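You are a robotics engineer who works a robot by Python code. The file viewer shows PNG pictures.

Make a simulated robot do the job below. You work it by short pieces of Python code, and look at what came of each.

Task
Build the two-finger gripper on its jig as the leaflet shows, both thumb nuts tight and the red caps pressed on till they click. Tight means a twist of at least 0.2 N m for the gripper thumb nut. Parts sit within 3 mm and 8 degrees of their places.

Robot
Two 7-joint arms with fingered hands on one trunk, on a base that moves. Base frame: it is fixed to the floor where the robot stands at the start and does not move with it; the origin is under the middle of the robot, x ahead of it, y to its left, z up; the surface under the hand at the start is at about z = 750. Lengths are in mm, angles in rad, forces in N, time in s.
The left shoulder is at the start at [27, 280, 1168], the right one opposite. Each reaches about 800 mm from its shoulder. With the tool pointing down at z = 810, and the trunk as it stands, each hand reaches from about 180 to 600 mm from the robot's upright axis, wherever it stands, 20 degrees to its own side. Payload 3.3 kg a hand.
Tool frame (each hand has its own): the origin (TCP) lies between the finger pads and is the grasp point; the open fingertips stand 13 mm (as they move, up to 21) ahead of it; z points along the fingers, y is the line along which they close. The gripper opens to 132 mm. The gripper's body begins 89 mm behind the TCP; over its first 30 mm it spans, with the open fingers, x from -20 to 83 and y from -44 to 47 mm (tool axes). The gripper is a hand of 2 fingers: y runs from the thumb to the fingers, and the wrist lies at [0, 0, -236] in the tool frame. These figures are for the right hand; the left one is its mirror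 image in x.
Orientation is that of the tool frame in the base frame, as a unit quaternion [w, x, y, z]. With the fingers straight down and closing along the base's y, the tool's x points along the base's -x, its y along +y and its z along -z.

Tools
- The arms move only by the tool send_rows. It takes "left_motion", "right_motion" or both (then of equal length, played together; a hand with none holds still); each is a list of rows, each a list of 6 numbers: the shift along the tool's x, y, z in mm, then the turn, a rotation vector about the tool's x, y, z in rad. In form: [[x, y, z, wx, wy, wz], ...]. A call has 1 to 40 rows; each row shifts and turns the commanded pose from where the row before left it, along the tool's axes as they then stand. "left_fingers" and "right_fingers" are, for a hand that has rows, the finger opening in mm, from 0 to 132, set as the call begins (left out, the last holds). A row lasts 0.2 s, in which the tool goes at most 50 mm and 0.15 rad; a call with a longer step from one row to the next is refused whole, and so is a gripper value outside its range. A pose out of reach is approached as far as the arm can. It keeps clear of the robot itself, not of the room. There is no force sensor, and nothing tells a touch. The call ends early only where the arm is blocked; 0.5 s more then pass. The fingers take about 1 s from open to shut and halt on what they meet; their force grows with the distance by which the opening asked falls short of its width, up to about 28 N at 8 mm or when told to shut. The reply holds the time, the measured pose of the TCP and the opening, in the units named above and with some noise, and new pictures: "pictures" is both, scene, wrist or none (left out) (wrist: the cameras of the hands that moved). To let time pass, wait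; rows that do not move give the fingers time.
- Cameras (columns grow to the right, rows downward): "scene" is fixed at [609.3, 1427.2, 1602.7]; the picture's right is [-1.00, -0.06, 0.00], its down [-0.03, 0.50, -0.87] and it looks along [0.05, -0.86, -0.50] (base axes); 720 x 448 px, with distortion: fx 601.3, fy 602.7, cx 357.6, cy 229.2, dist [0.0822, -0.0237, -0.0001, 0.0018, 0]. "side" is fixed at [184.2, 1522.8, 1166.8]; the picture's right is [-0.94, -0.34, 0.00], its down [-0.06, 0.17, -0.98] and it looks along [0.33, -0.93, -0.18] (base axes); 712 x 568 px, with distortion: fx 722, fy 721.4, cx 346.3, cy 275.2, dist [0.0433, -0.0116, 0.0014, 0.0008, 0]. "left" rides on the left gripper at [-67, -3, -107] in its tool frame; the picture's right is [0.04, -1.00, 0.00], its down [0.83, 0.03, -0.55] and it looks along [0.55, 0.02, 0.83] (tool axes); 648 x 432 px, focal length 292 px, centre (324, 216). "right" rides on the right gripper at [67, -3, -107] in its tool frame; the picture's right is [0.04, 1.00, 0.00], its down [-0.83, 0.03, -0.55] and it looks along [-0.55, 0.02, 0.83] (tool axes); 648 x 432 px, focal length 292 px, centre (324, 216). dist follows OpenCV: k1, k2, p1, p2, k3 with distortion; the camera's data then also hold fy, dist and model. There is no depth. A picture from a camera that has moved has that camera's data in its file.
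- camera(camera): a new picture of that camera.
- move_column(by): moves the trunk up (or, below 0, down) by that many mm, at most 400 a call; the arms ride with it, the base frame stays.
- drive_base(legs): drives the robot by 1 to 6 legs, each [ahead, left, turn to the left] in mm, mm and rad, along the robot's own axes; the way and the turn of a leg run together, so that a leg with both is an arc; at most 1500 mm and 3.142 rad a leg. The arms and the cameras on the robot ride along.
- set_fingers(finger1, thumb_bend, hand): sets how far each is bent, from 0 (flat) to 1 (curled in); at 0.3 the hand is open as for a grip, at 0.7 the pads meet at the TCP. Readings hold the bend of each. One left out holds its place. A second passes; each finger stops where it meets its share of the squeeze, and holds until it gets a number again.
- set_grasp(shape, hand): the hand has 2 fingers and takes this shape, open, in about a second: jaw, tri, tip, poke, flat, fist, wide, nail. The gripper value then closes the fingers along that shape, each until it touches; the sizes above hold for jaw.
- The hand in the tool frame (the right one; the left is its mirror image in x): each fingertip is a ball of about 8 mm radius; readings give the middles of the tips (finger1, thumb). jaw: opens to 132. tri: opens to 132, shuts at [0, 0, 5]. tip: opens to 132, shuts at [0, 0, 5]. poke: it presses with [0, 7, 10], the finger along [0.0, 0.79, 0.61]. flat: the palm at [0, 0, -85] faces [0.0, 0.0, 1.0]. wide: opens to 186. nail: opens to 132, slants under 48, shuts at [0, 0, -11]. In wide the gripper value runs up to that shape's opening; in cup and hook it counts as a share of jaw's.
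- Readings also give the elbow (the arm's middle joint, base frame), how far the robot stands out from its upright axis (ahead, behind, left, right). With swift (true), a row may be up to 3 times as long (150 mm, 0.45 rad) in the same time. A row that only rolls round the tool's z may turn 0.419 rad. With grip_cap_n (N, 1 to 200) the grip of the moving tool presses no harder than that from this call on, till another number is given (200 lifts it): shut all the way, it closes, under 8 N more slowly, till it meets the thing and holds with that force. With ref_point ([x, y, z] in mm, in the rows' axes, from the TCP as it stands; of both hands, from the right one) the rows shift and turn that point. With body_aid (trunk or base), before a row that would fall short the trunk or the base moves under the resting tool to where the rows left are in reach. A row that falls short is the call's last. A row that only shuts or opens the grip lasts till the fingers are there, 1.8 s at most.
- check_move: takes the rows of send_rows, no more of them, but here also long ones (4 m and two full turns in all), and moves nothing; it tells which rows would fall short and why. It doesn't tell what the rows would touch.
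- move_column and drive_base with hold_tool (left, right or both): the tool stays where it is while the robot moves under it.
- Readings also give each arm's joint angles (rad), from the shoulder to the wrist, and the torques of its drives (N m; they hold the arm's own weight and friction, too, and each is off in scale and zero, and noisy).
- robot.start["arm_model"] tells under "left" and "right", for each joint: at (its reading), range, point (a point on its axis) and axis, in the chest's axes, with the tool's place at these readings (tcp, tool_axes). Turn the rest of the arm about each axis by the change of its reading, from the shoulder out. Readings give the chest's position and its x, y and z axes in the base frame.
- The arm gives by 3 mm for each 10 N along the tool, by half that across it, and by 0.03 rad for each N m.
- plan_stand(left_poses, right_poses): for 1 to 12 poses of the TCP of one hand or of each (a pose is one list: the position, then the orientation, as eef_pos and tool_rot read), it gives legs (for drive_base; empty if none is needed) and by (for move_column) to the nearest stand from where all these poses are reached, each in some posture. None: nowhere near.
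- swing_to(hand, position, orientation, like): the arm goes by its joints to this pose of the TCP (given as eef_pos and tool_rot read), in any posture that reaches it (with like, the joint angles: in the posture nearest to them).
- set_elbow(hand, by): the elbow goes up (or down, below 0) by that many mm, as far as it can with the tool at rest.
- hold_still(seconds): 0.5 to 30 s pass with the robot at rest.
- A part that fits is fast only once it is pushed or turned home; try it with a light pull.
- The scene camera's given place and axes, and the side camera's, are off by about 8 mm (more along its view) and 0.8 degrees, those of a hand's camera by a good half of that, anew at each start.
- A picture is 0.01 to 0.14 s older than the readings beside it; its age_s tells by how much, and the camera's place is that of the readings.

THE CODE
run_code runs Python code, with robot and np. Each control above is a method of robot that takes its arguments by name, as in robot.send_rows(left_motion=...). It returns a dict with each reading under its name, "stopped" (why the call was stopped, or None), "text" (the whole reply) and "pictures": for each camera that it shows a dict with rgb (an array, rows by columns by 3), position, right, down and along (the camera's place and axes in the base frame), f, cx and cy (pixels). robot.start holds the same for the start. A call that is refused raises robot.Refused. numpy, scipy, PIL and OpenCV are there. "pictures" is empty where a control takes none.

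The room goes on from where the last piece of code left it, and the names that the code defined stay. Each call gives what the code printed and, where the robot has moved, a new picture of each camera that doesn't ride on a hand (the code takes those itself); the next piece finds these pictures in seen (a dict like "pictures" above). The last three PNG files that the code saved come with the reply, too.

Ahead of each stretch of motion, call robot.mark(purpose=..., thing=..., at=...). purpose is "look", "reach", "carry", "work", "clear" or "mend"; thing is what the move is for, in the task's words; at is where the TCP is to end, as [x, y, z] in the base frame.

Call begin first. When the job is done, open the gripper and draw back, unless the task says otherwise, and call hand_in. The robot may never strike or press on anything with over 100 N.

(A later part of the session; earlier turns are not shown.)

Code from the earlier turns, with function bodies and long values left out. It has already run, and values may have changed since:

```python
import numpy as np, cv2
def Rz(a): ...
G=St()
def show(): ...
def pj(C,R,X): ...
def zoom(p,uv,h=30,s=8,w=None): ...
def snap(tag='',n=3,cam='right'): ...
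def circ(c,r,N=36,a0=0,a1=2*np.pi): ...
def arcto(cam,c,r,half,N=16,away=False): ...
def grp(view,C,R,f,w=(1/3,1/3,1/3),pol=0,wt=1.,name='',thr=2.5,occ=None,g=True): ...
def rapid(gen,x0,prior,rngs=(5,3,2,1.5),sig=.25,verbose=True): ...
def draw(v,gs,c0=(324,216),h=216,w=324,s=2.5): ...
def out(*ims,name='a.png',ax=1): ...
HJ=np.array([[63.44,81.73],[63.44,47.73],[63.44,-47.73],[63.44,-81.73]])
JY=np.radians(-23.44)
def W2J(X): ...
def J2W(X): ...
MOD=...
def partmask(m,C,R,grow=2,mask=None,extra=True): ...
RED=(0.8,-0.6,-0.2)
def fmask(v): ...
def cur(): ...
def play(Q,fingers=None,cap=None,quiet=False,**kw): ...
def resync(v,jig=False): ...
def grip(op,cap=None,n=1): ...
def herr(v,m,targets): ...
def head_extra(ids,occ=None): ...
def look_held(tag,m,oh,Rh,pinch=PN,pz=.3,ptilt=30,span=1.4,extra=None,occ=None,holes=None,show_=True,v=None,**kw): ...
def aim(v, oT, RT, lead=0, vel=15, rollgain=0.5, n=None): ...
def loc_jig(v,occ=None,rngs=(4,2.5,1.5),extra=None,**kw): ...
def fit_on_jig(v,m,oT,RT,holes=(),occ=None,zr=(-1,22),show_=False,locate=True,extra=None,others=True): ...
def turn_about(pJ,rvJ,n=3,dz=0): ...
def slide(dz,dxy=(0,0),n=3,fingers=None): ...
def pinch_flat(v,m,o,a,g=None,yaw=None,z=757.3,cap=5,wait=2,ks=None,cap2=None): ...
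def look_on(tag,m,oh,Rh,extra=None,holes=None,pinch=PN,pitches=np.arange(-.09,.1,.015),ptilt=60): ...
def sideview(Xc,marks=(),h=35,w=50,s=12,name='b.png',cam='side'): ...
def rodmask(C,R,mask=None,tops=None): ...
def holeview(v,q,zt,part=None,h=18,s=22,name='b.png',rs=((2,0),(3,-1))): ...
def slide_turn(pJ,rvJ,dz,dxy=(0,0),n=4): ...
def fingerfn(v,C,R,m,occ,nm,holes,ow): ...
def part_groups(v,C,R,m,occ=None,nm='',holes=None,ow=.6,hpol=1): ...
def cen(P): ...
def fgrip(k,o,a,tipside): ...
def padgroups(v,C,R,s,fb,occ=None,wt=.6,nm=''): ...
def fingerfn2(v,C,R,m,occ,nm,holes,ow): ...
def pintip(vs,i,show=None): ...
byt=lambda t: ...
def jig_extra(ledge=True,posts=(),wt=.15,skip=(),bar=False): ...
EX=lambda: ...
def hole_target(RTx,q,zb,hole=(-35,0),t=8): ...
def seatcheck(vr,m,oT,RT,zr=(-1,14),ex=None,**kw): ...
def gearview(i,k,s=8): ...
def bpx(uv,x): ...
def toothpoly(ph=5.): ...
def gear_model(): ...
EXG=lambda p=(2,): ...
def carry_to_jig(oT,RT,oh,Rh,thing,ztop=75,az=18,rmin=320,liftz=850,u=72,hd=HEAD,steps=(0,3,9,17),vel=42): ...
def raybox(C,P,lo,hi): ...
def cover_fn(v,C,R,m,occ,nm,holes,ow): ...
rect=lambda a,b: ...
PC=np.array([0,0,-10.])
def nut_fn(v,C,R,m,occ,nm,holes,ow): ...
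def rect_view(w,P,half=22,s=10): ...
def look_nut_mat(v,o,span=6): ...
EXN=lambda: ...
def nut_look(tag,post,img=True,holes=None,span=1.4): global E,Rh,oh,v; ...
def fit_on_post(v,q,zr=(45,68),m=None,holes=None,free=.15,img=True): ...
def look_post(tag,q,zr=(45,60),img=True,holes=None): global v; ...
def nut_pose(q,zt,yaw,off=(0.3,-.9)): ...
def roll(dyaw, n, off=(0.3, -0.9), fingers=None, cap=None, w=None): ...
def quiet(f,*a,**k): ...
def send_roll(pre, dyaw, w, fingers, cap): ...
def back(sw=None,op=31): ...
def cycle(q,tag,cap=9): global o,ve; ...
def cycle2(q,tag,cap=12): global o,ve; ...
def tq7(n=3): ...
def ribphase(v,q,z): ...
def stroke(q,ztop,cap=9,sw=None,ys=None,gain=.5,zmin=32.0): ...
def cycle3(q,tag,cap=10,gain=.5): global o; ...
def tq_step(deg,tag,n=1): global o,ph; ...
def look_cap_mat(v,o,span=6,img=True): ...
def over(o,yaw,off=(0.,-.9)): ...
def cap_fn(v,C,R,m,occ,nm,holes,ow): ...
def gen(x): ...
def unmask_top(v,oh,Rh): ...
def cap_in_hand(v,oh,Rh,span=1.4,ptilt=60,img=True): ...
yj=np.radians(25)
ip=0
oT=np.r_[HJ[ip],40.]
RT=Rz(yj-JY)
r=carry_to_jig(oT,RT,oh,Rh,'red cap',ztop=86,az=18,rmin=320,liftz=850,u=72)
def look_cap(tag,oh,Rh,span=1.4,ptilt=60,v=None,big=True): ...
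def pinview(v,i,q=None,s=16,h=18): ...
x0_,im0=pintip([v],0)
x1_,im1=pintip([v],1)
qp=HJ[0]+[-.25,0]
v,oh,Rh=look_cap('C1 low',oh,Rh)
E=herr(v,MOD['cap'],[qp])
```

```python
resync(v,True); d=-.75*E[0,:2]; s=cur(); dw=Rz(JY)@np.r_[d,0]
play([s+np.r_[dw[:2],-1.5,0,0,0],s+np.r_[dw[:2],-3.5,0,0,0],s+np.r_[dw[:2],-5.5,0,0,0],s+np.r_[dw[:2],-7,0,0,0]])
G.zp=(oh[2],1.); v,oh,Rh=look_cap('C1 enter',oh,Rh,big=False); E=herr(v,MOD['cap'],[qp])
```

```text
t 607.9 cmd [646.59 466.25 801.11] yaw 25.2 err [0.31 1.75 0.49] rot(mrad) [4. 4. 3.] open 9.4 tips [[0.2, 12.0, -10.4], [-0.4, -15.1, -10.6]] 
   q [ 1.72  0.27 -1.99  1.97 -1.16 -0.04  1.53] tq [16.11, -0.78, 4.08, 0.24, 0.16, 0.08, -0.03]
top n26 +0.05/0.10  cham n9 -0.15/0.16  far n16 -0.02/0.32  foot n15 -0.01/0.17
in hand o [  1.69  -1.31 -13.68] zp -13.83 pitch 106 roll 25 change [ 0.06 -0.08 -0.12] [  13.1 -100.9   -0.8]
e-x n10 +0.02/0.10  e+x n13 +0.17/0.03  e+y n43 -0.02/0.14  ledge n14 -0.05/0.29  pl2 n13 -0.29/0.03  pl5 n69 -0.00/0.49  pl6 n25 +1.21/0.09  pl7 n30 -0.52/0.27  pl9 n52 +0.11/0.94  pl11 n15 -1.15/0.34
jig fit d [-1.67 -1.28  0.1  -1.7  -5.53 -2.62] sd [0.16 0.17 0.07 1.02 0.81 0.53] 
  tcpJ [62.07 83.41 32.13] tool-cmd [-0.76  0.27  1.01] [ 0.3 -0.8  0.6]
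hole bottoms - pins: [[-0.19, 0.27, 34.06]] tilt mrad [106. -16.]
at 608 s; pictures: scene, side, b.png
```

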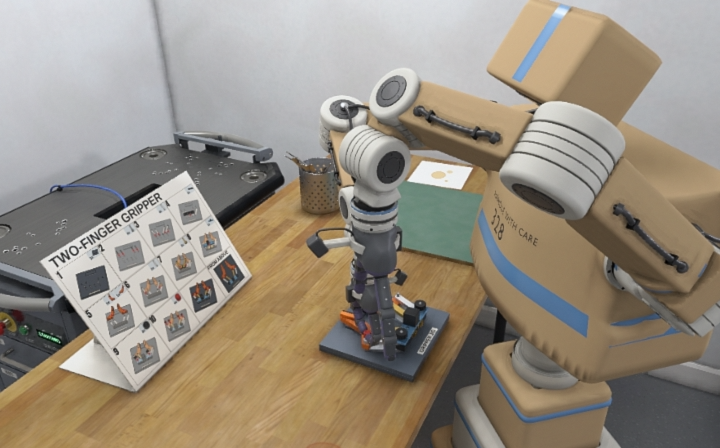

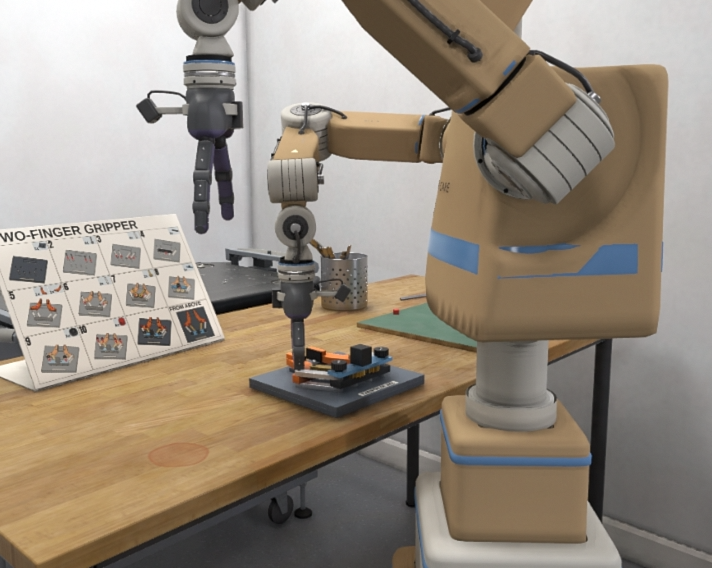

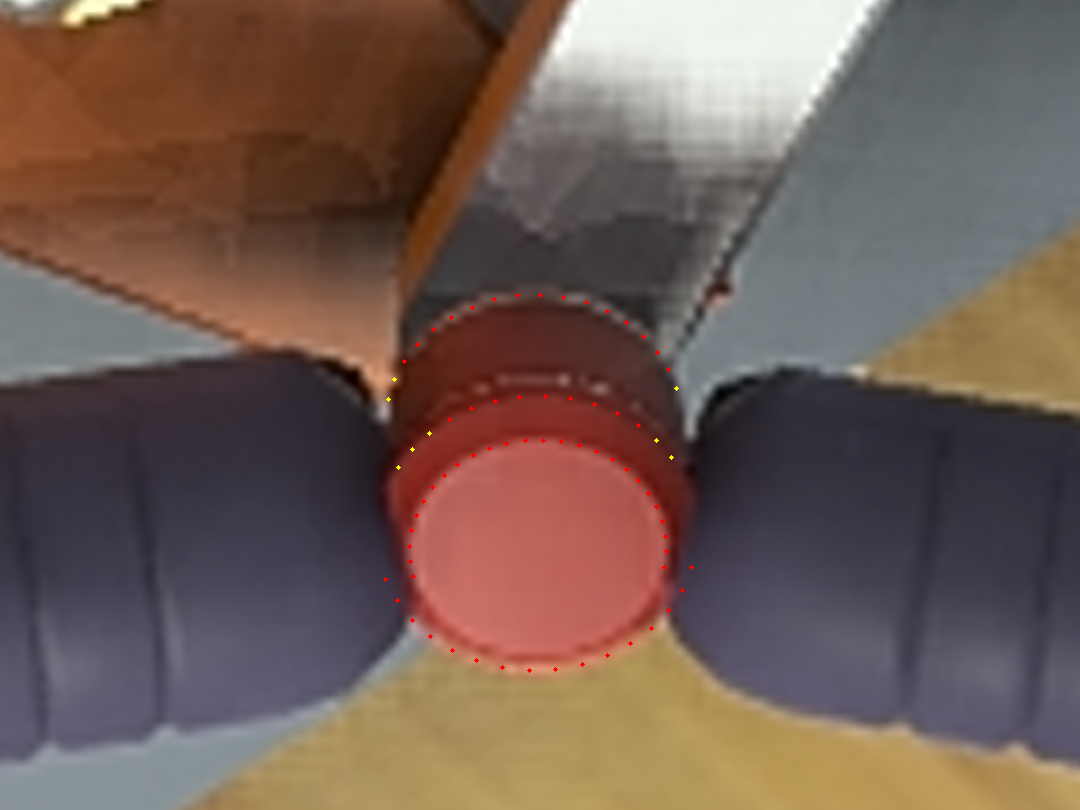

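```python
resync(v,True); dw=Rz(JY)@np.r_[.55,.55,0]; s=cur()
play([s+np.r_[dw[:2],-.8,0,0,0],s+np.r_[dw[:2],-2.3,0,0,0],s+np.r_[dw[:2],-3.8,0,0,0]])
G.zp=(oh[2],1.); v,oh,Rh=look_cap('C1 enter2',oh,Rh,big=False); E=herr(v,MOD['cap'],[qp])
```

```text
t 609.0 cmd [646.55 466.81 798.33] yaw 25.3 err [ 1.85  0.19 -1.03] rot(mrad) [4. 5. 2.] open 9.3 tips [[0.1, 11.3, -10.0], [-0.4, -15.1, -10.6]] 
   q [ 1.71  0.27 -1.99  1.96 -1.16 -0.05  1.52] tq [15.95, -0.66, 3.99, 0.91, 0.13, -0.04, -0.05]
top n26 +0.03/0.11  cham n9 -0.04/0.15  far n16 -0.10/0.21  foot n14 -0.05/0.21
in hand o [  1.28  -1.16 -13.43] zp -13.42 pitch 40 roll 44 change [-0.16  0.08  0.38] [19.  66.1  1. ]
e-x n10 +0.02/0.08  e+x n14 +0.10/0.06  e+y n47 -0.05/0.10  ledge n15 -0.04/0.25  pl2 n15 -0.32/0.05  pl5 n68 +0.03/0.48  pl6 n21 +1.25/0.13  pl7 n29 -0.59/0.22  pl9 n52 -0.04/0.78  pl11 n18 -0.76/0.72
jig fit d [-2.24 -1.42  0.3  -0.55 -5.82 -1.96] sd [0.15 0.15 0.06 0.92 0.74 0.52] 
  tcpJ [62.81 83.41 28.19] tool-cmd [-0.05 -0.57 -0.14] [ 0.1 -0.2 -0.1]
hole bottoms - pins: [[0.36, -0.04, 29.82]] tilt mrad [ 40. -35.]
at 609 s; pictures: scene, side, b.png
```

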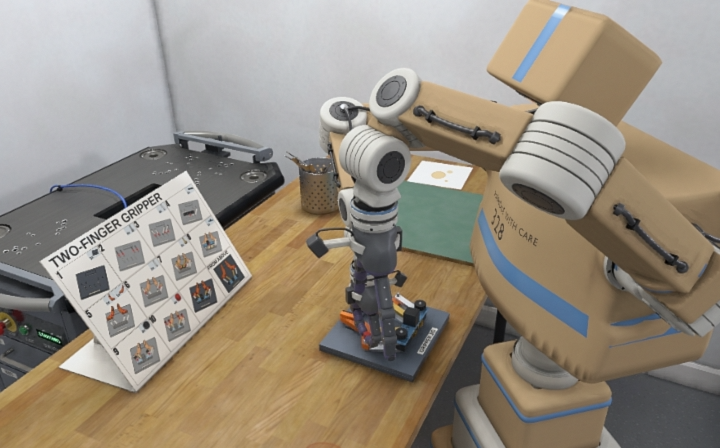

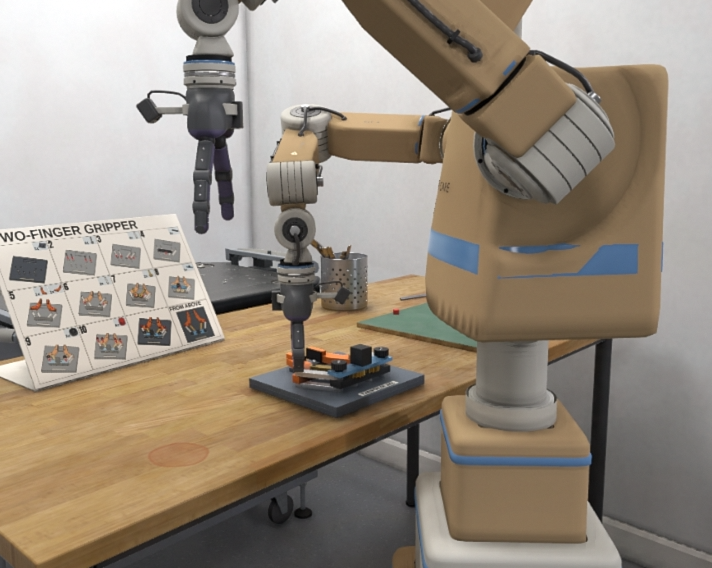

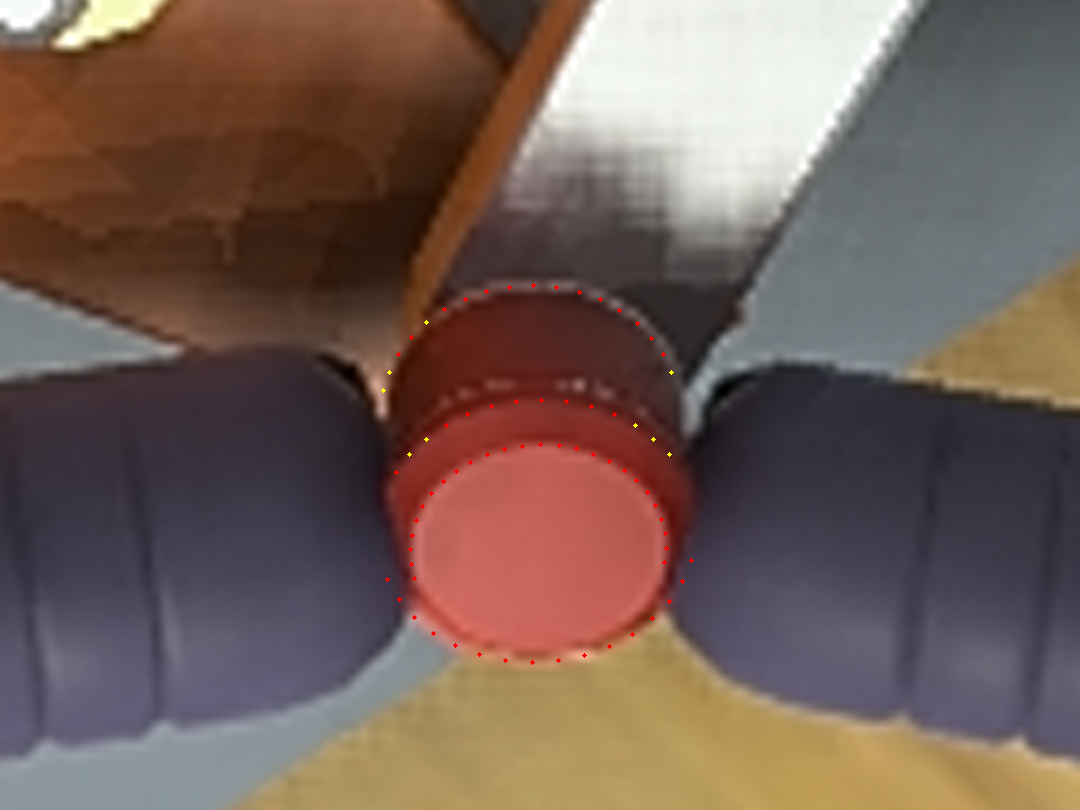

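```python
resync(v,True); s=cur(); G.s0=s.copy()
robot.mark(purpose='work',thing='red cap',at=(s[:3]+[0,0,-7]).tolist())
play([s+[0,0,-1,0,0,0],s+[0,0,-2.5,0,0,0],s+[0,0,-4,0,0,0],s+[0,0,-5,0,0,0]],fingers=0,cap=22)
G.zp=(oh[2],1.5); v,oh,Rh=look_cap('C1 press1',oh,Rh,big=False); E=herr(v,MOD['cap'],[qp])
```

```text
t 610.3 cmd [646.51 466.24 793.19] yaw 25.3 err [2.59 1.86 0.31] rot(mrad) [4. 5. 2.] open 9.1 tips [[0.1, 10.8, -11.6], [-0.4, -13.8, -13.2]] 
   q [ 1.7   0.27 -2.    1.95 -1.15 -0.06  1.52] tq [14.17, -0.85, 3.66, 1.01, 0.3, 0.4, -0.03]
top n26 +0.11/0.16  cham n8 -0.32/0.14  far n15 -0.25/0.47  foot n14 -0.07/0.18
in hand o [  2.34  -1.12 -14.82] zp -14.89 pitch 45 roll 33 change [ 1.04  0.08 -1.42] [-11.1  -4.6   0.5]
e-x n9 -0.01/0.11  e+x n13 +0.08/0.07  e+y n44 -0.00/0.11  ledge n14 -0.05/0.15  pl2 n15 -0.34/0.05  pl5 n69 -0.02/0.90  pl6 n13 +1.23/0.02  pl7 n31 -0.67/0.32  pl9 n52 +0.02/0.91  pl11 n14 -0.86/0.53
jig fit d [-1.56 -0.86 -0.13 -0.34 -6.74 -2.62] sd [0.15 0.15 0.06 0.94 0.76 0.54] 
  tcpJ [64.1  85.1  23.79] tool-cmd [1.85 1.04 0.6 ] [-0.1 -0.9 -1. ]
hole bottoms - pins: [[0.86, 1.0, 26.82]] tilt mrad [ 46. -24.]
at 613 s; pictures: scene, side, b.png
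```

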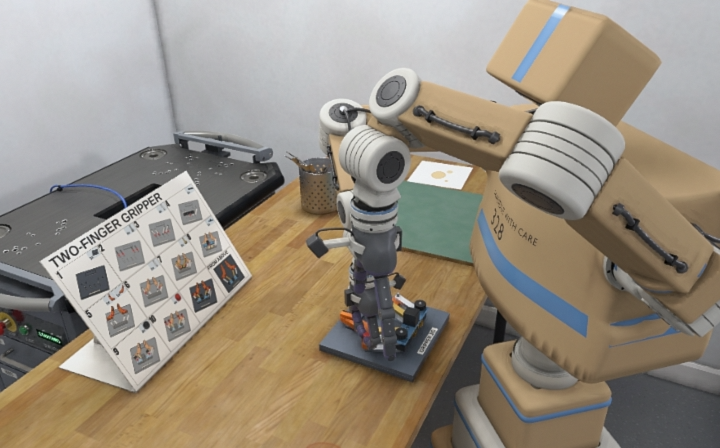

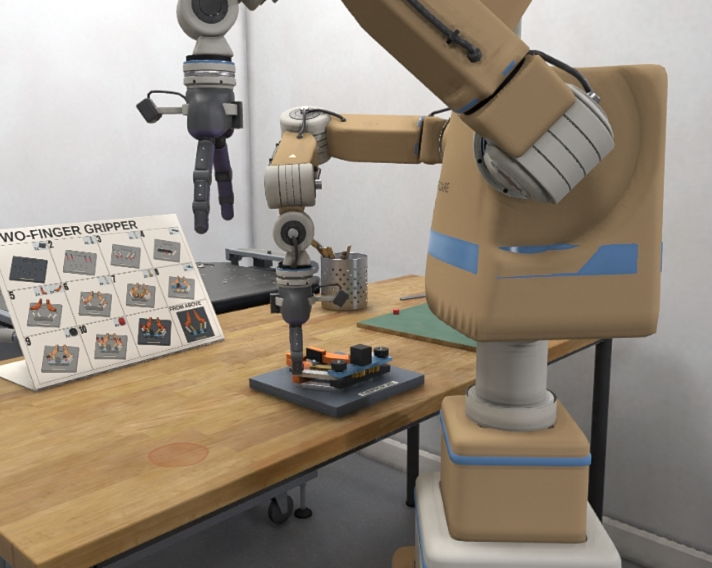

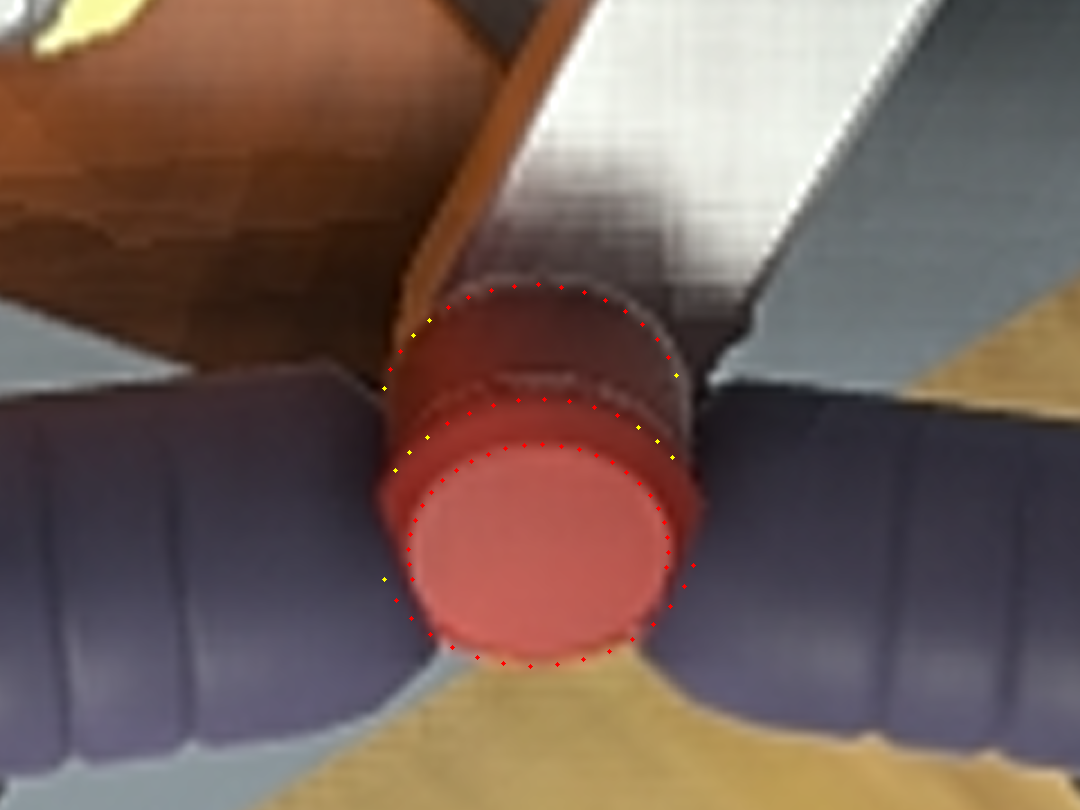

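```python
def cap_fn(v,C,R,m,occ,nm,holes,ow):
    r,h,rt,c=m['r'],m['t'],m['rt'],m['c']; gray=(1/3,1/3,1/3); z0=np.zeros(3); gs=[]
    gs.append(grp(v,C,R,arcto(C,z0,rt,m.get('ta',1.55),26),gray,-1,1.,nm+'top',occ=occ,thr=2.))
    gs.append(grp(v,C,R,arcto(C,np.array([0,0,-c]),r,.9,14),gray,-1,.4,nm+'cham',occ=occ,thr=1.))
    gs.append(grp(v,C,R,arcto(C,np.array([0,0,-c]),r,m.get('fa',.55),10,away=True),RED,-1,.3,nm+'far',occ=occ,thr=4,g=False))
    if m.get('foot',True): gs.append(grp(v,C,R,arcto(C,np.array([0,0,-h]),r,1.1,18),RED,-1,.5,nm+'foot',occ=occ,thr=3,g=False))
    return gs
MOD['cap']['fn']=cap_fn
for tg in ['C1 enter2','C1 press1']:
    w=[w for w in G.views if w['tag']==tg][-1]
    for fr in (.02,.3): fit_on_post(w,qp,(37,45),m=MOD['cap'],free=fr)
```

```text
top n26 +0.01/0.23  cham n8 -0.08/0.13  far n10 +0.17/0.10  foot n16 -0.10/0.16
on post: top z 41.21 dxy [-0.02  0.02] tilt [  2. -46.] sd 0.06 in tool [  1.01  -1.25 -13.04]
top n26 +0.06/0.10  cham n8 -0.05/0.21  far n10 +0.11/0.08  foot n16 -0.13/0.20
on post: top z 41.36 dxy [-0.16  0.  ] tilt [  8. -43.] sd 0.35 in tool [  1.11  -1.15 -13.18]
top n26 -0.00/0.44  cham n8 -0.29/0.19  far n9 -0.18/0.35  foot n16 -0.18/0.41
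on post: top z 39.74 dxy [-0.03  0.02] tilt [ 10. -49.] sd 0.06 in tool [  3.11  -1.37 -15.97]
top n26 +0.07/0.18  cham n8 -0.34/0.09  far n10 -0.18/0.15  foot n17 -0.22/0.18
on post: top z 39.51 dxy [-0.12  0.29] tilt [ 19. -45.] sd 0.34 in tool [  2.97  -1.13 -15.73]
at 613 s; pictures: b.png
```

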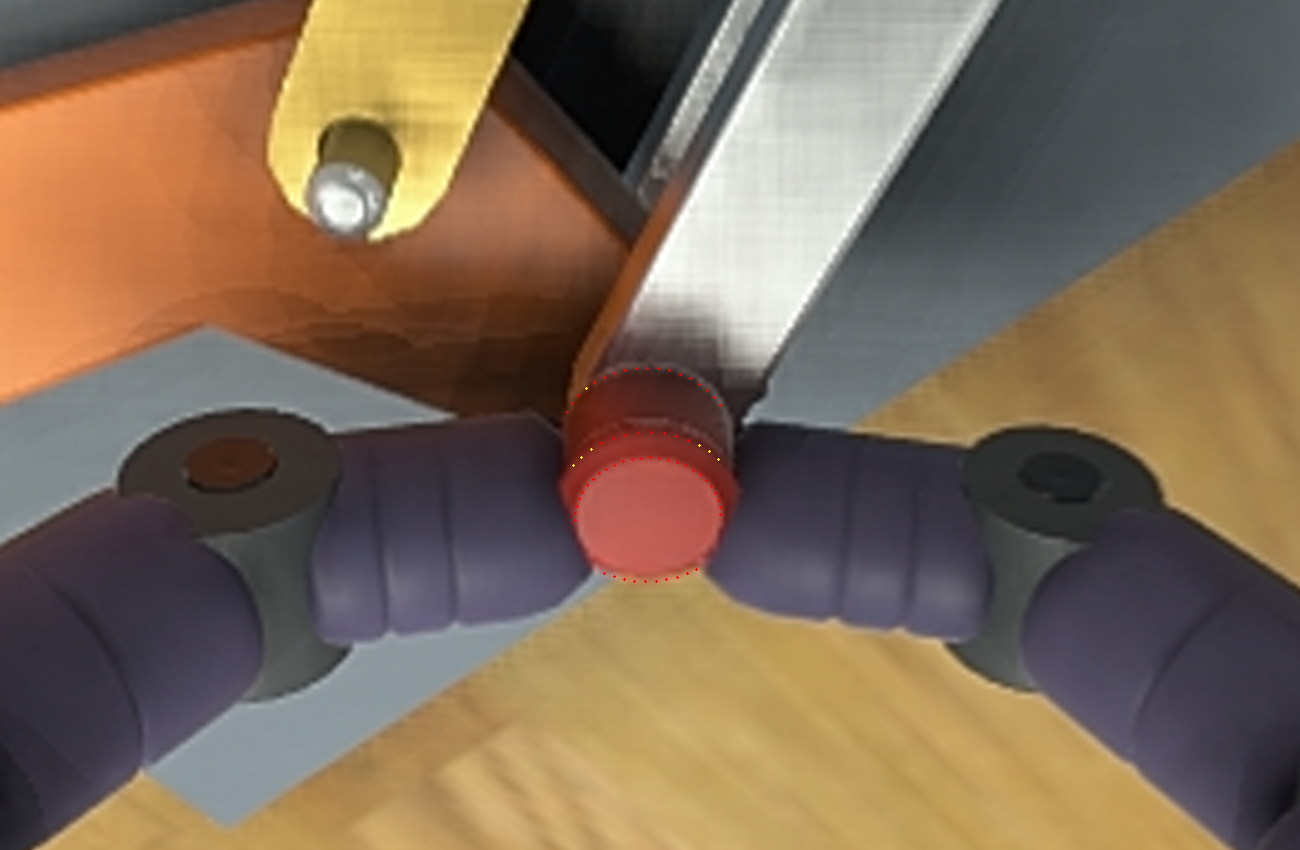

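```python
def topfit(w,o0,R0,half=1.9):
    gray=(1/3,1/3,1/3); w=dict(w); w['fm']=np.zeros((432,648),np.uint8)
    def gen(x):
        C=R0.T@(G.Mt-x[:3]); return [grp(w,C,R0.T@G.MR,arcto(C,np.zeros(3),MOD['cap']['rt'],half,40),gray,-1,1.,'top',thr=2.)]
    x,sd,gs=rapid(gen,o0,lambda x:(x-o0)/5,(2,1.3,1.),verbose=False); return x,sd
for w in G.views:
    if w['tag'].startswith('C1') and 'part' in w:
        x,sd=topfit(w,*w['part']); print(w['tag'],x.round(2),sd.round(2), (w['tJ']+w['tRJ']@x-np.r_[HJ[0],0]).round(2) if 'tJ' in w else '')
ims=[zoom([w for w in G.views if w['tag']==tg][-1],(321,222),40,7,45) for tg in ('C1 enter2','C1 press1')]
out(*ims,name='a.png')
sideview(J2W(np.r_[HJ[0],30]),marks=[np.r_[HJ[0],28],np.r_[HJ[0],40]])
```

```text
C1 gripped [  0.5   -0.29 -13.59] [0.3  0.02 0.42] 
C1 gripped2 [  0.93  -1.5  -14.5 ] [0.29 0.02 0.41] 
C1 over [  1.62  -1.29 -14.21] [0.29 0.02 0.42] [-2.92 -2.01 83.62]
C1 low [  1.71  -1.27 -14.32] [0.29 0.02 0.41] [-0.7  -0.83 52.42]
C1 enter [  1.94  -1.31 -14.02] [0.29 0.02 0.42] [-1.57 -0.73 46.13]
C1 enter2 [  1.41  -1.14 -13.62] [0.3  0.02 0.43] [-0.61 -0.22 41.8 ]
C1 press1 [  3.09  -1.11 -15.87] [0.29 0.02 0.41] [-0.46  0.21 39.64]
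at 619 s; pictures: a.png, b.png
```

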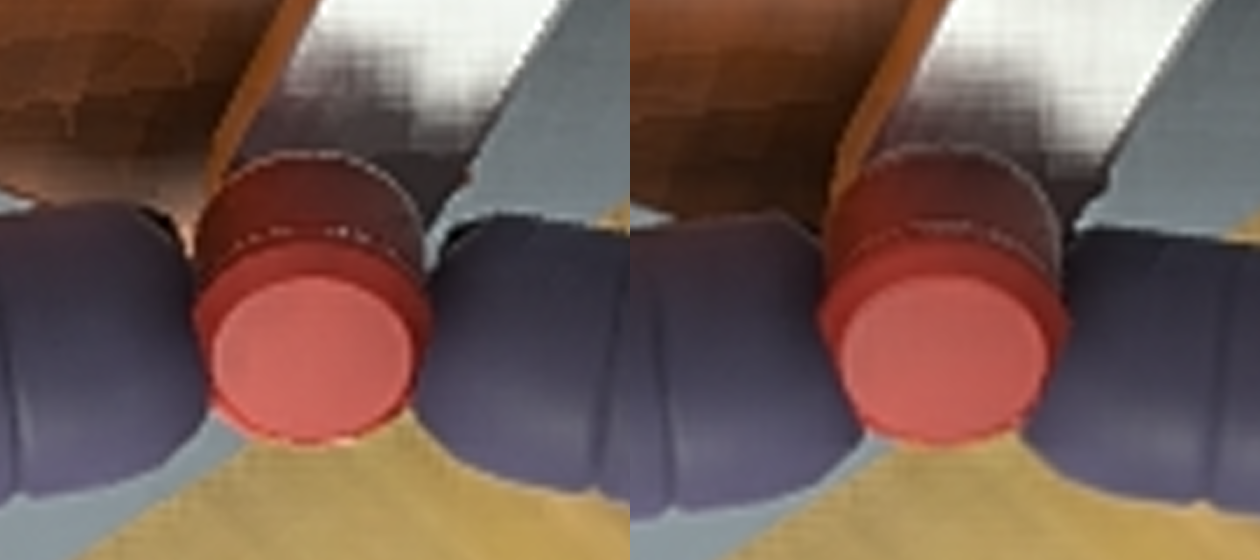

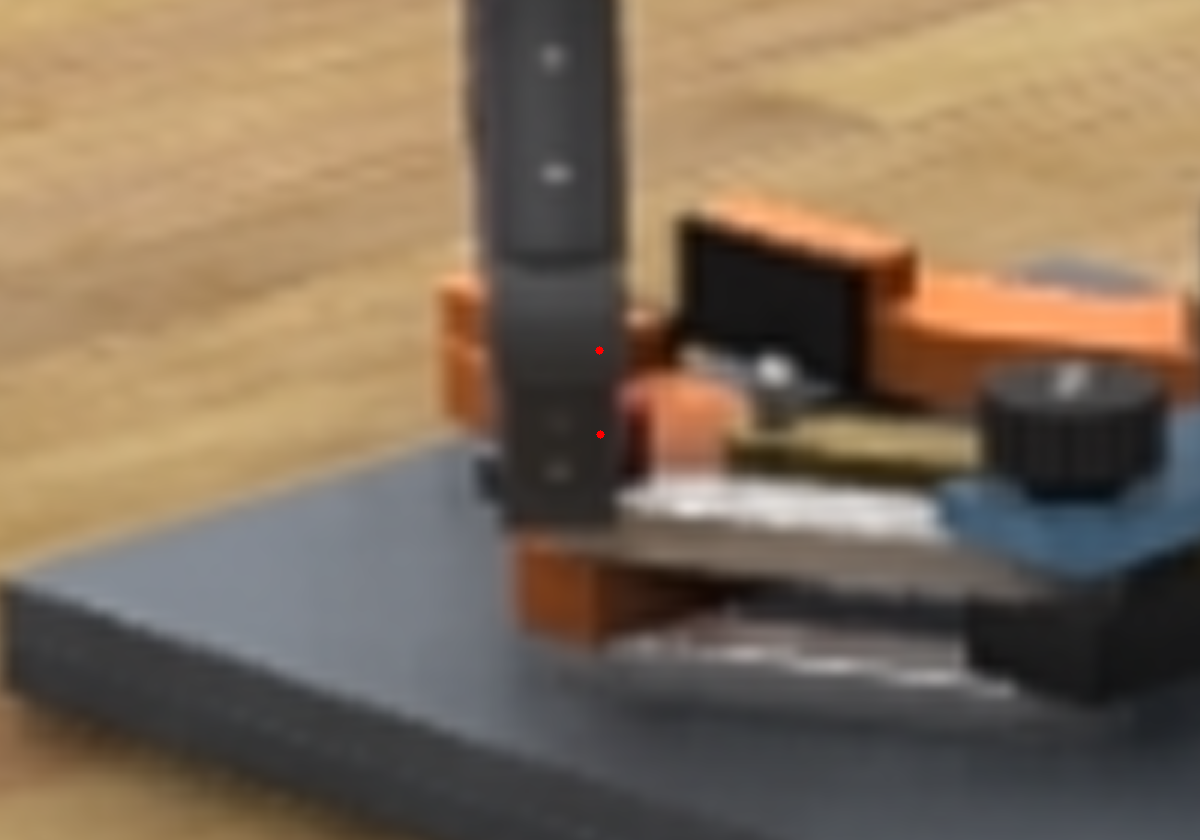

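```python
def cap_state(tag,q,zr=(37,46),hold=False):
    global v
    if hold: G.last=robot.hold_still(seconds=.5); show()
    v=snap(tag); C0,R0=W2J(v['C']),Rz(JY).T@v['Rw']; mk=np.zeros((432,648),np.uint8)
    for z_ in (zr[0]+2,zr[1]-2): partmask(MOD['cap'],C0-np.r_[q,z_],R0,3,mk)
    G.curv=v; G.heldmask=mk.copy()
    for mm,po,pR in G.placed: partmask(mm,pR.T@(C0-po),pR.T@R0,5,mk)
    G.curocc=mk; quiet(loc_jig,v,occ=mk,extra=EXN())
    m=fmask(v); P_=circ((*q,40.),7.,24)[0]; cv2.fillPoly(m,[pj(v['CJ'],v['RJ'],P_).round().astype(np.int32)],0)
    o=fit_on_post(v,q,zr,m=MOD['cap'],free=.25)
    ot=v['tRJ'].T@(o-v['tJ']); x,sd=topfit(v,ot,v['tRJ'].T); print('tcpJ',v['tJ'],'by size: tool',x.round(2),'J-q',(v['tJ']+v['tRJ']@x-np.r_[q,0]).round(2))
    return o,ot
o,ot=cap_state('C1 press1b',qp,hold=True)
```

```text
t 619.1 cmd [646.51 466.24 793.19] yaw 25.3 err [5.09 2.66 0.51] rot(mrad) [ 4.  3. -1.] open 2.6 tips [[0.3, 6.0, -11.7], [-0.6, -10.4, -13.4]] 
   q [ 1.7   0.27 -2.    1.94 -1.15 -0.06  1.51] tq [11.42, -1.51, 3.38, 4.35, 0.29, 2.07, 0.13]
top n26 +0.05/0.09  cham n6 -0.04/0.07  far n7 -0.38/0.22  foot n16 -0.29/0.50
on post: top z 39.17 dxy [0.09 0.  ] tilt [  9. -40.] sd 0.33 in tool [  4.94  -1.75 -15.34]
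tcpJ [65.15 86.72 23.86] by size: tool [  5.16  -1.71 -15.5 ] J-q [-0.09 -0.14 39.33]
at 619 s; pictures: scene, side, b.png
```

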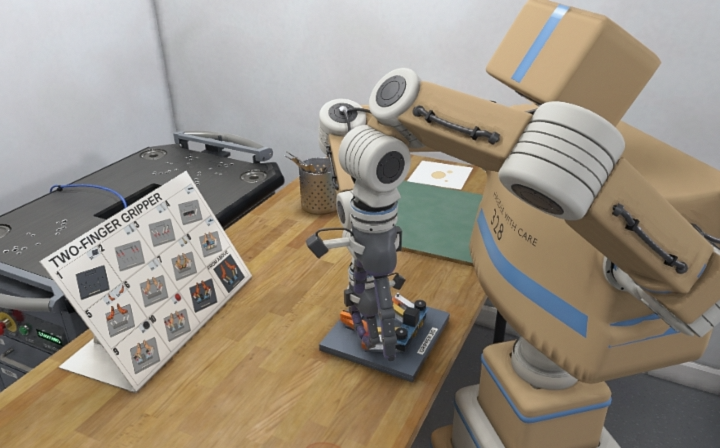

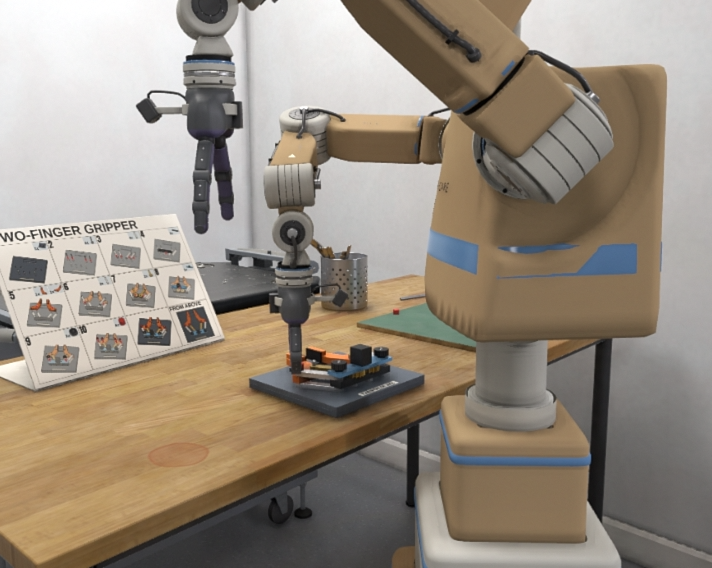

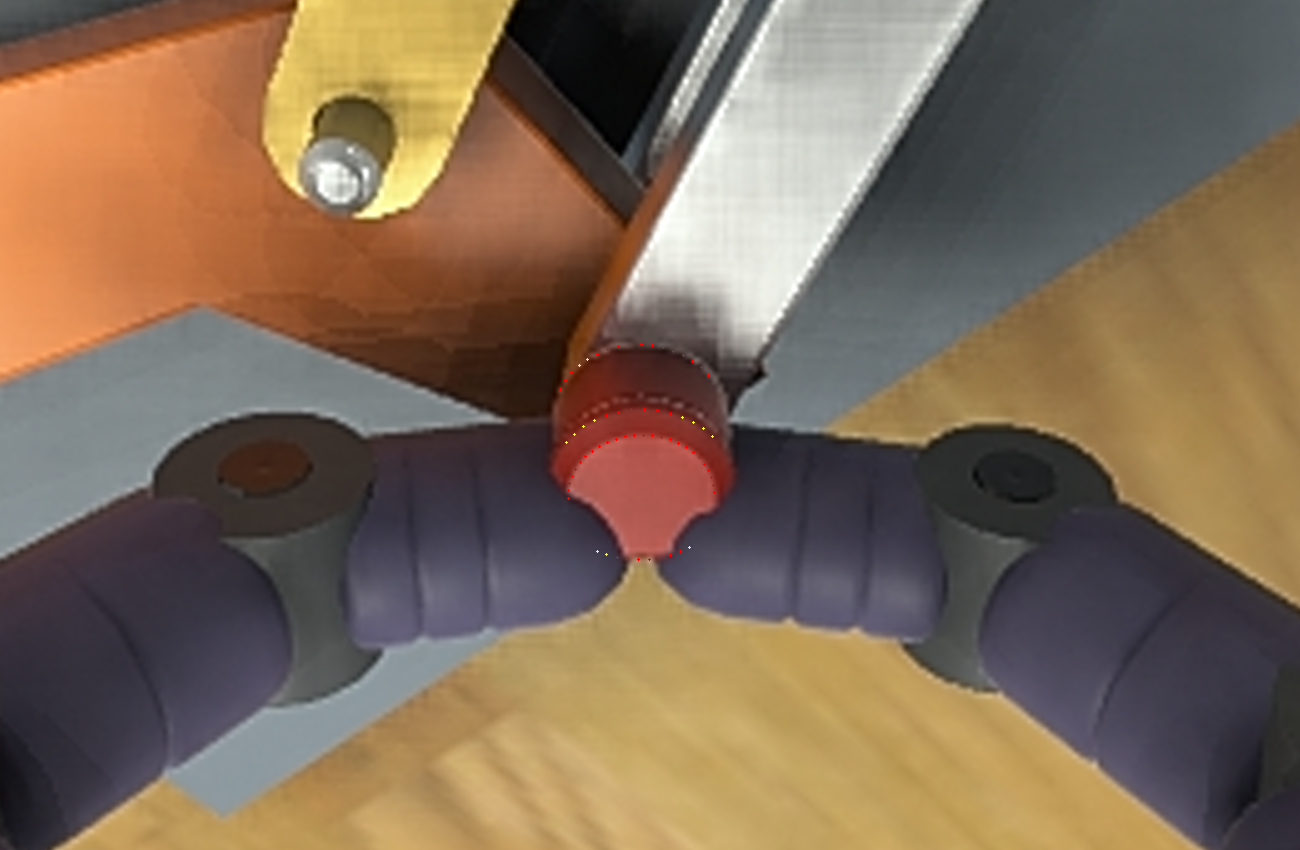

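```python
s=cur(); s[:3]+=G.R@[1.,0,0]
play([s,s,s,s],fingers=0,cap=4)
o,ot=cap_state('C1 eased',qp)
```

```text
t 620.4 cmd [645.6  465.81 793.19] yaw 25.3 err [5.5  2.59 0.41] rot(mrad) [ 4.  3. -1.] open 3.7 tips [[0.2, 7.1, -11.2], [-0.3, -11.1, -13.2]] 
   q [ 1.7   0.27 -2.    1.95 -1.15 -0.06  1.51] tq [12.67, -1.41, 2.94, 3.83, -0.06, 1.9, 0.03]
top n25 +0.07/0.08  cham n5 +0.04/0.02  far n9 -0.19/0.43  foot n17 -0.18/0.34
on post: top z 39.26 dxy [ 0.08 -0.01] tilt [ 17. -40.] sd 0.32 in tool [  4.22  -1.48 -15.51]
tcpJ [64.87 86.   23.77] by size: tool [  4.3   -1.43 -15.43] J-q [-0.01 -0.04 39.18]
at 620 s; pictures: scene, side, b.png
```

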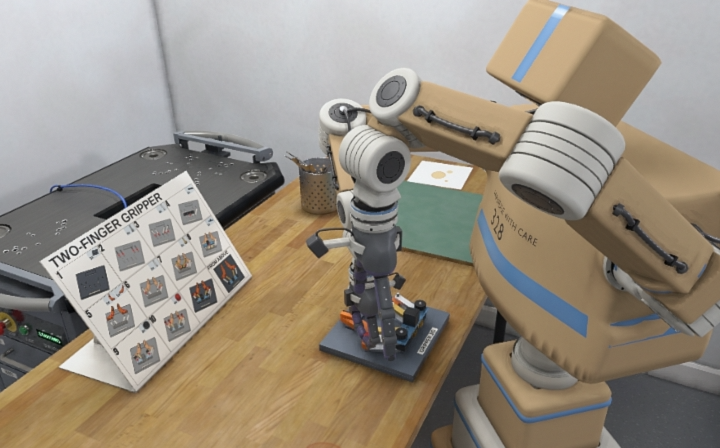

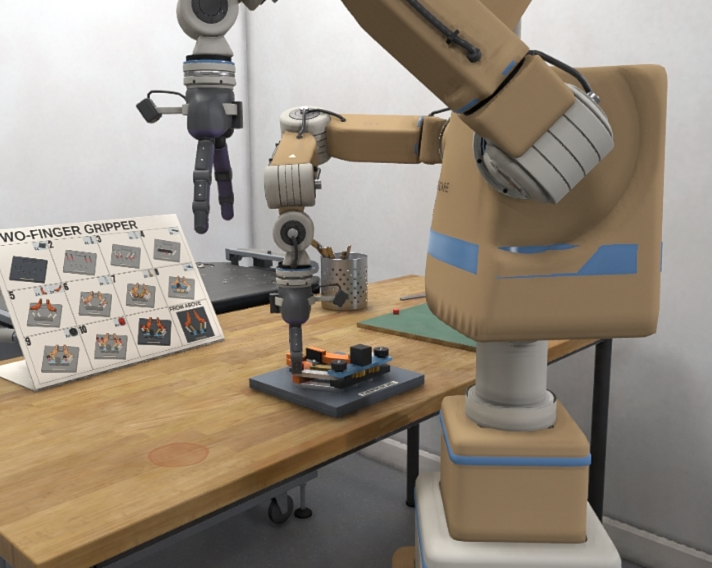

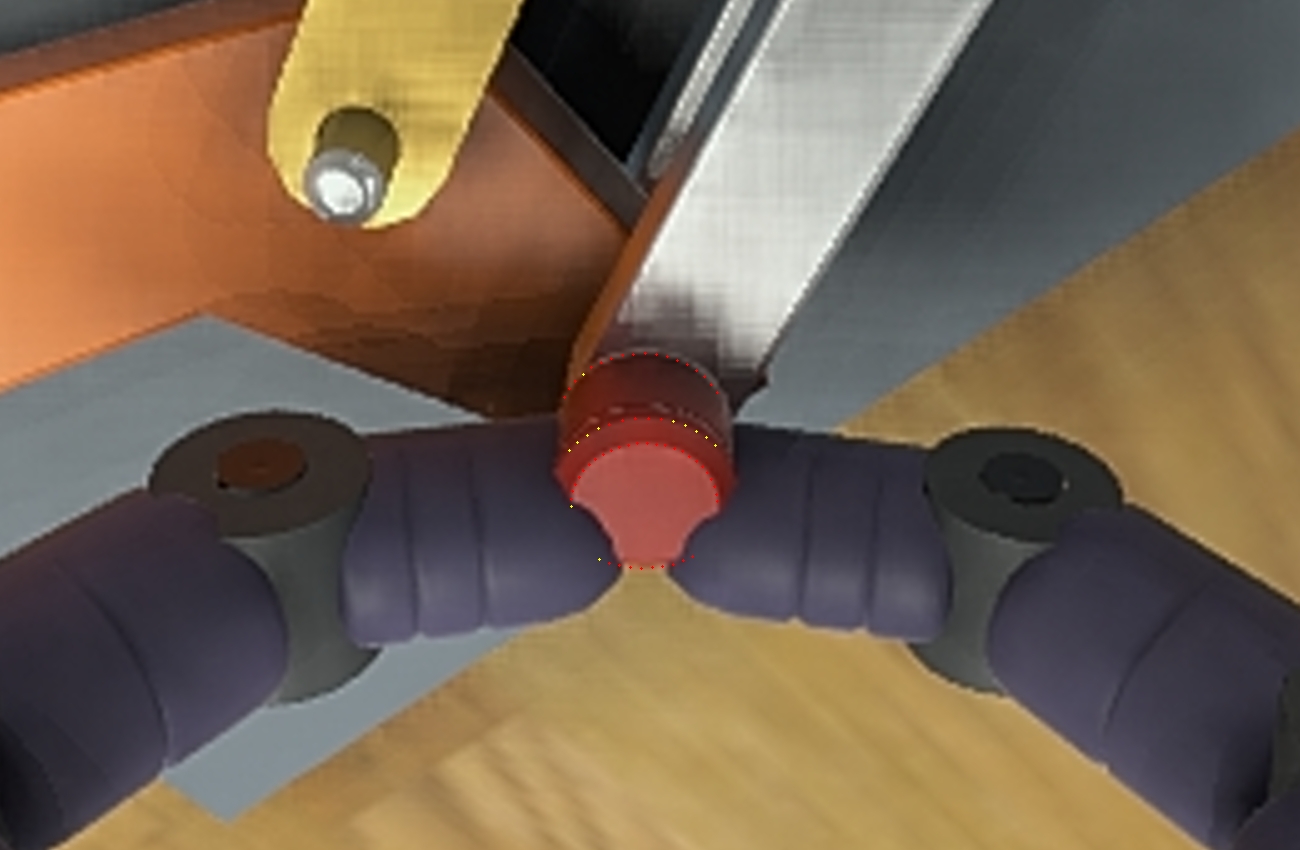

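```python
s=cur()
robot.mark(purpose='mend',thing='red cap',at=(s[:3]+[0,0,2]).tolist())
play([s,s,s+[0,0,1,0,0,0],s+[0,0,2,0,0,0]],fingers=21,cap=3)
o,ot=cap_state('C1 open',qp)
```

```text
t 622.3 cmd [645.6  465.81 795.19] yaw 25.3 err [ 3.6   1.19 -1.59] rot(mrad) [2. 5. 0.] open 21.2 tips [[0.2, 19.7, -9.7], [-0.4, -19.3, -11.4]] 
   q [ 1.71  0.27 -2.    1.96 -1.15 -0.06  1.52] tq [16.96, -0.51, 4.28, 0.9, 0.08, 0.01, 0.04]
top n26 +0.02/0.07  cham n14 +0.01/0.11  far n10 -0.66/0.16  foot n15 -0.25/0.20
on post: top z 40.32 dxy [0.04 0.26] tilt [ 16. -23.] sd 0.3 in tool [  1.03  -0.44 -15.52]
tcpJ [63.48 83.15 24.8 ] by size: tool [  0.92  -0.42 -15.22] J-q [ 0.1   0.36 40.01]
at 622 s; pictures: scene, side, b.png
```

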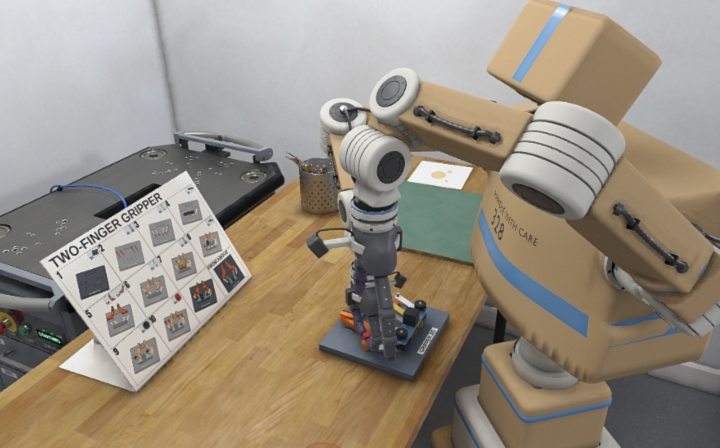

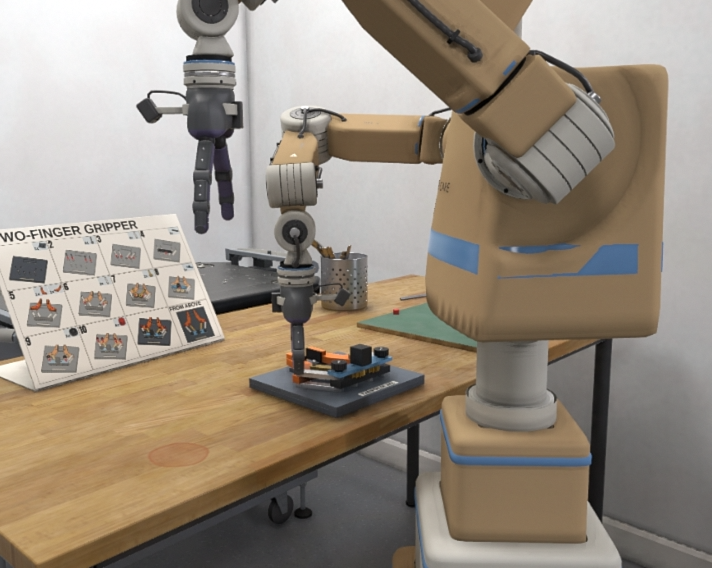

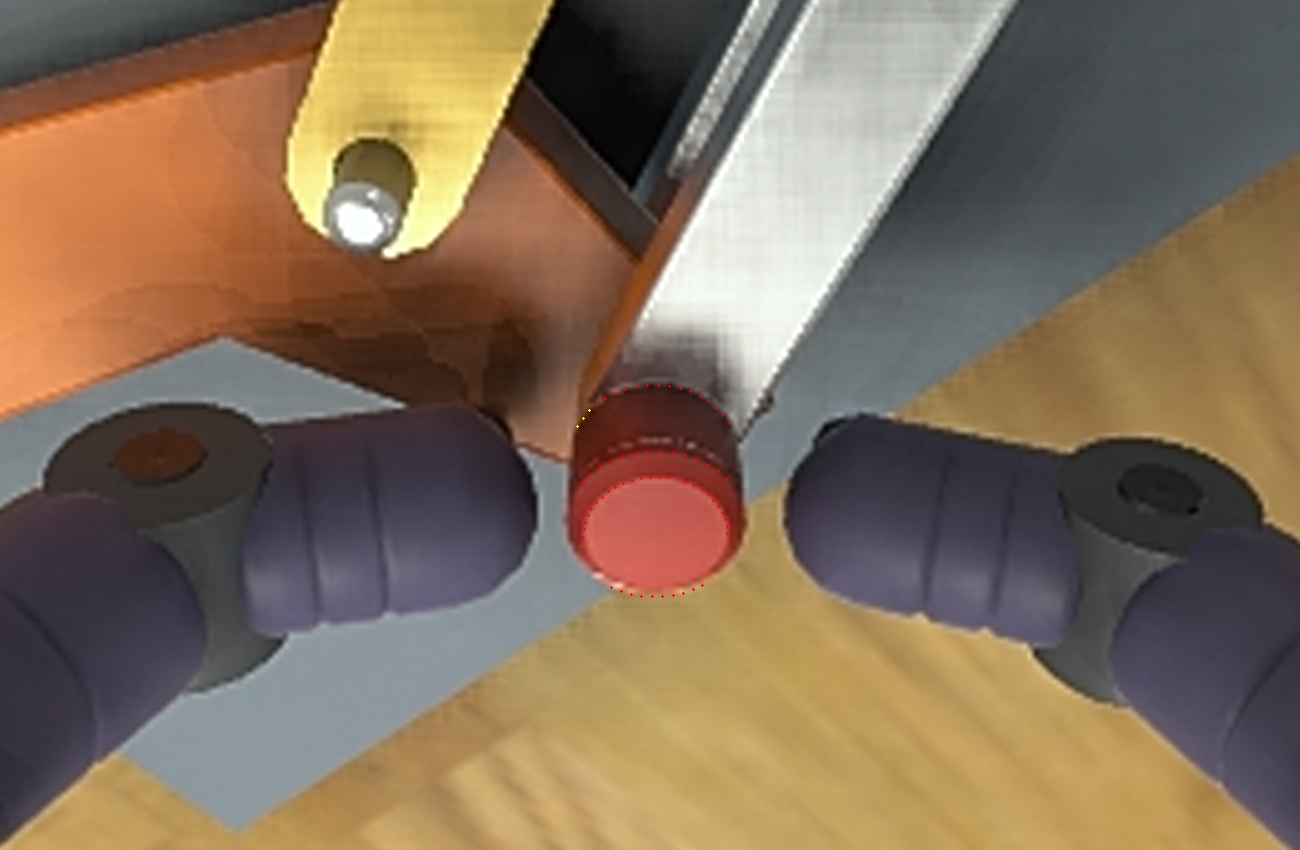

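```python
resync(v,True); s=cur(); s[:3]+=G.R@[.7,.3,0]
robot.mark(purpose='work',thing='red cap',at=(s[:3]+[0,0,4]).tolist())
play([s,s],fingers=0,cap=2)
grip(0,2,1)
o,ot=cap_state('C1 pinch',qp)
```

```text
t 623.3 cmd [646.25 465.7  794.8 ] yaw 25.3 err [ 1.55  0.7  -1.5 ] rot(mrad) [2. 5. 0.] open 12.6 tips [[0.5, 13.3, -10.7], [-0.2, -16.3, -11.6]] 
   q [ 1.7   0.27 -2.    1.96 -1.15 -0.06  1.52] tq [15.87, -1.31, 3.79, 0.97, -0.1, 0.11, -0.01]
t 624.0 cmd [646.25 465.7  794.8 ] yaw 25.3 err [ 1.55  0.6  -1.3 ] rot(mrad) [2. 5. 0.] open 11.1 tips [[-0.3, 12.8, -10.3], [0.6, -14.9, -11.3]] 
   q [ 1.7   0.27 -2.    1.96 -1.15 -0.06  1.52] tq [16.34, -0.72, 4.33, 1.2, -0.13, 0.22, 0.06]
top n26 +0.03/0.07  cham n7 -0.09/0.04  far n10 -0.47/0.18  foot n12 -0.31/0.22
on post: top z 40.42 dxy [0.06 0.16] tilt [  7. -21.] sd 0.3 in tool [  0.47  -1.22 -15.81]
tcpJ [62.54 83.14 24.62] by size: tool [  0.38  -1.2  -15.58] J-q [ 0.1   0.24 40.18]
at 626 s; pictures: scene, side, b.png
```

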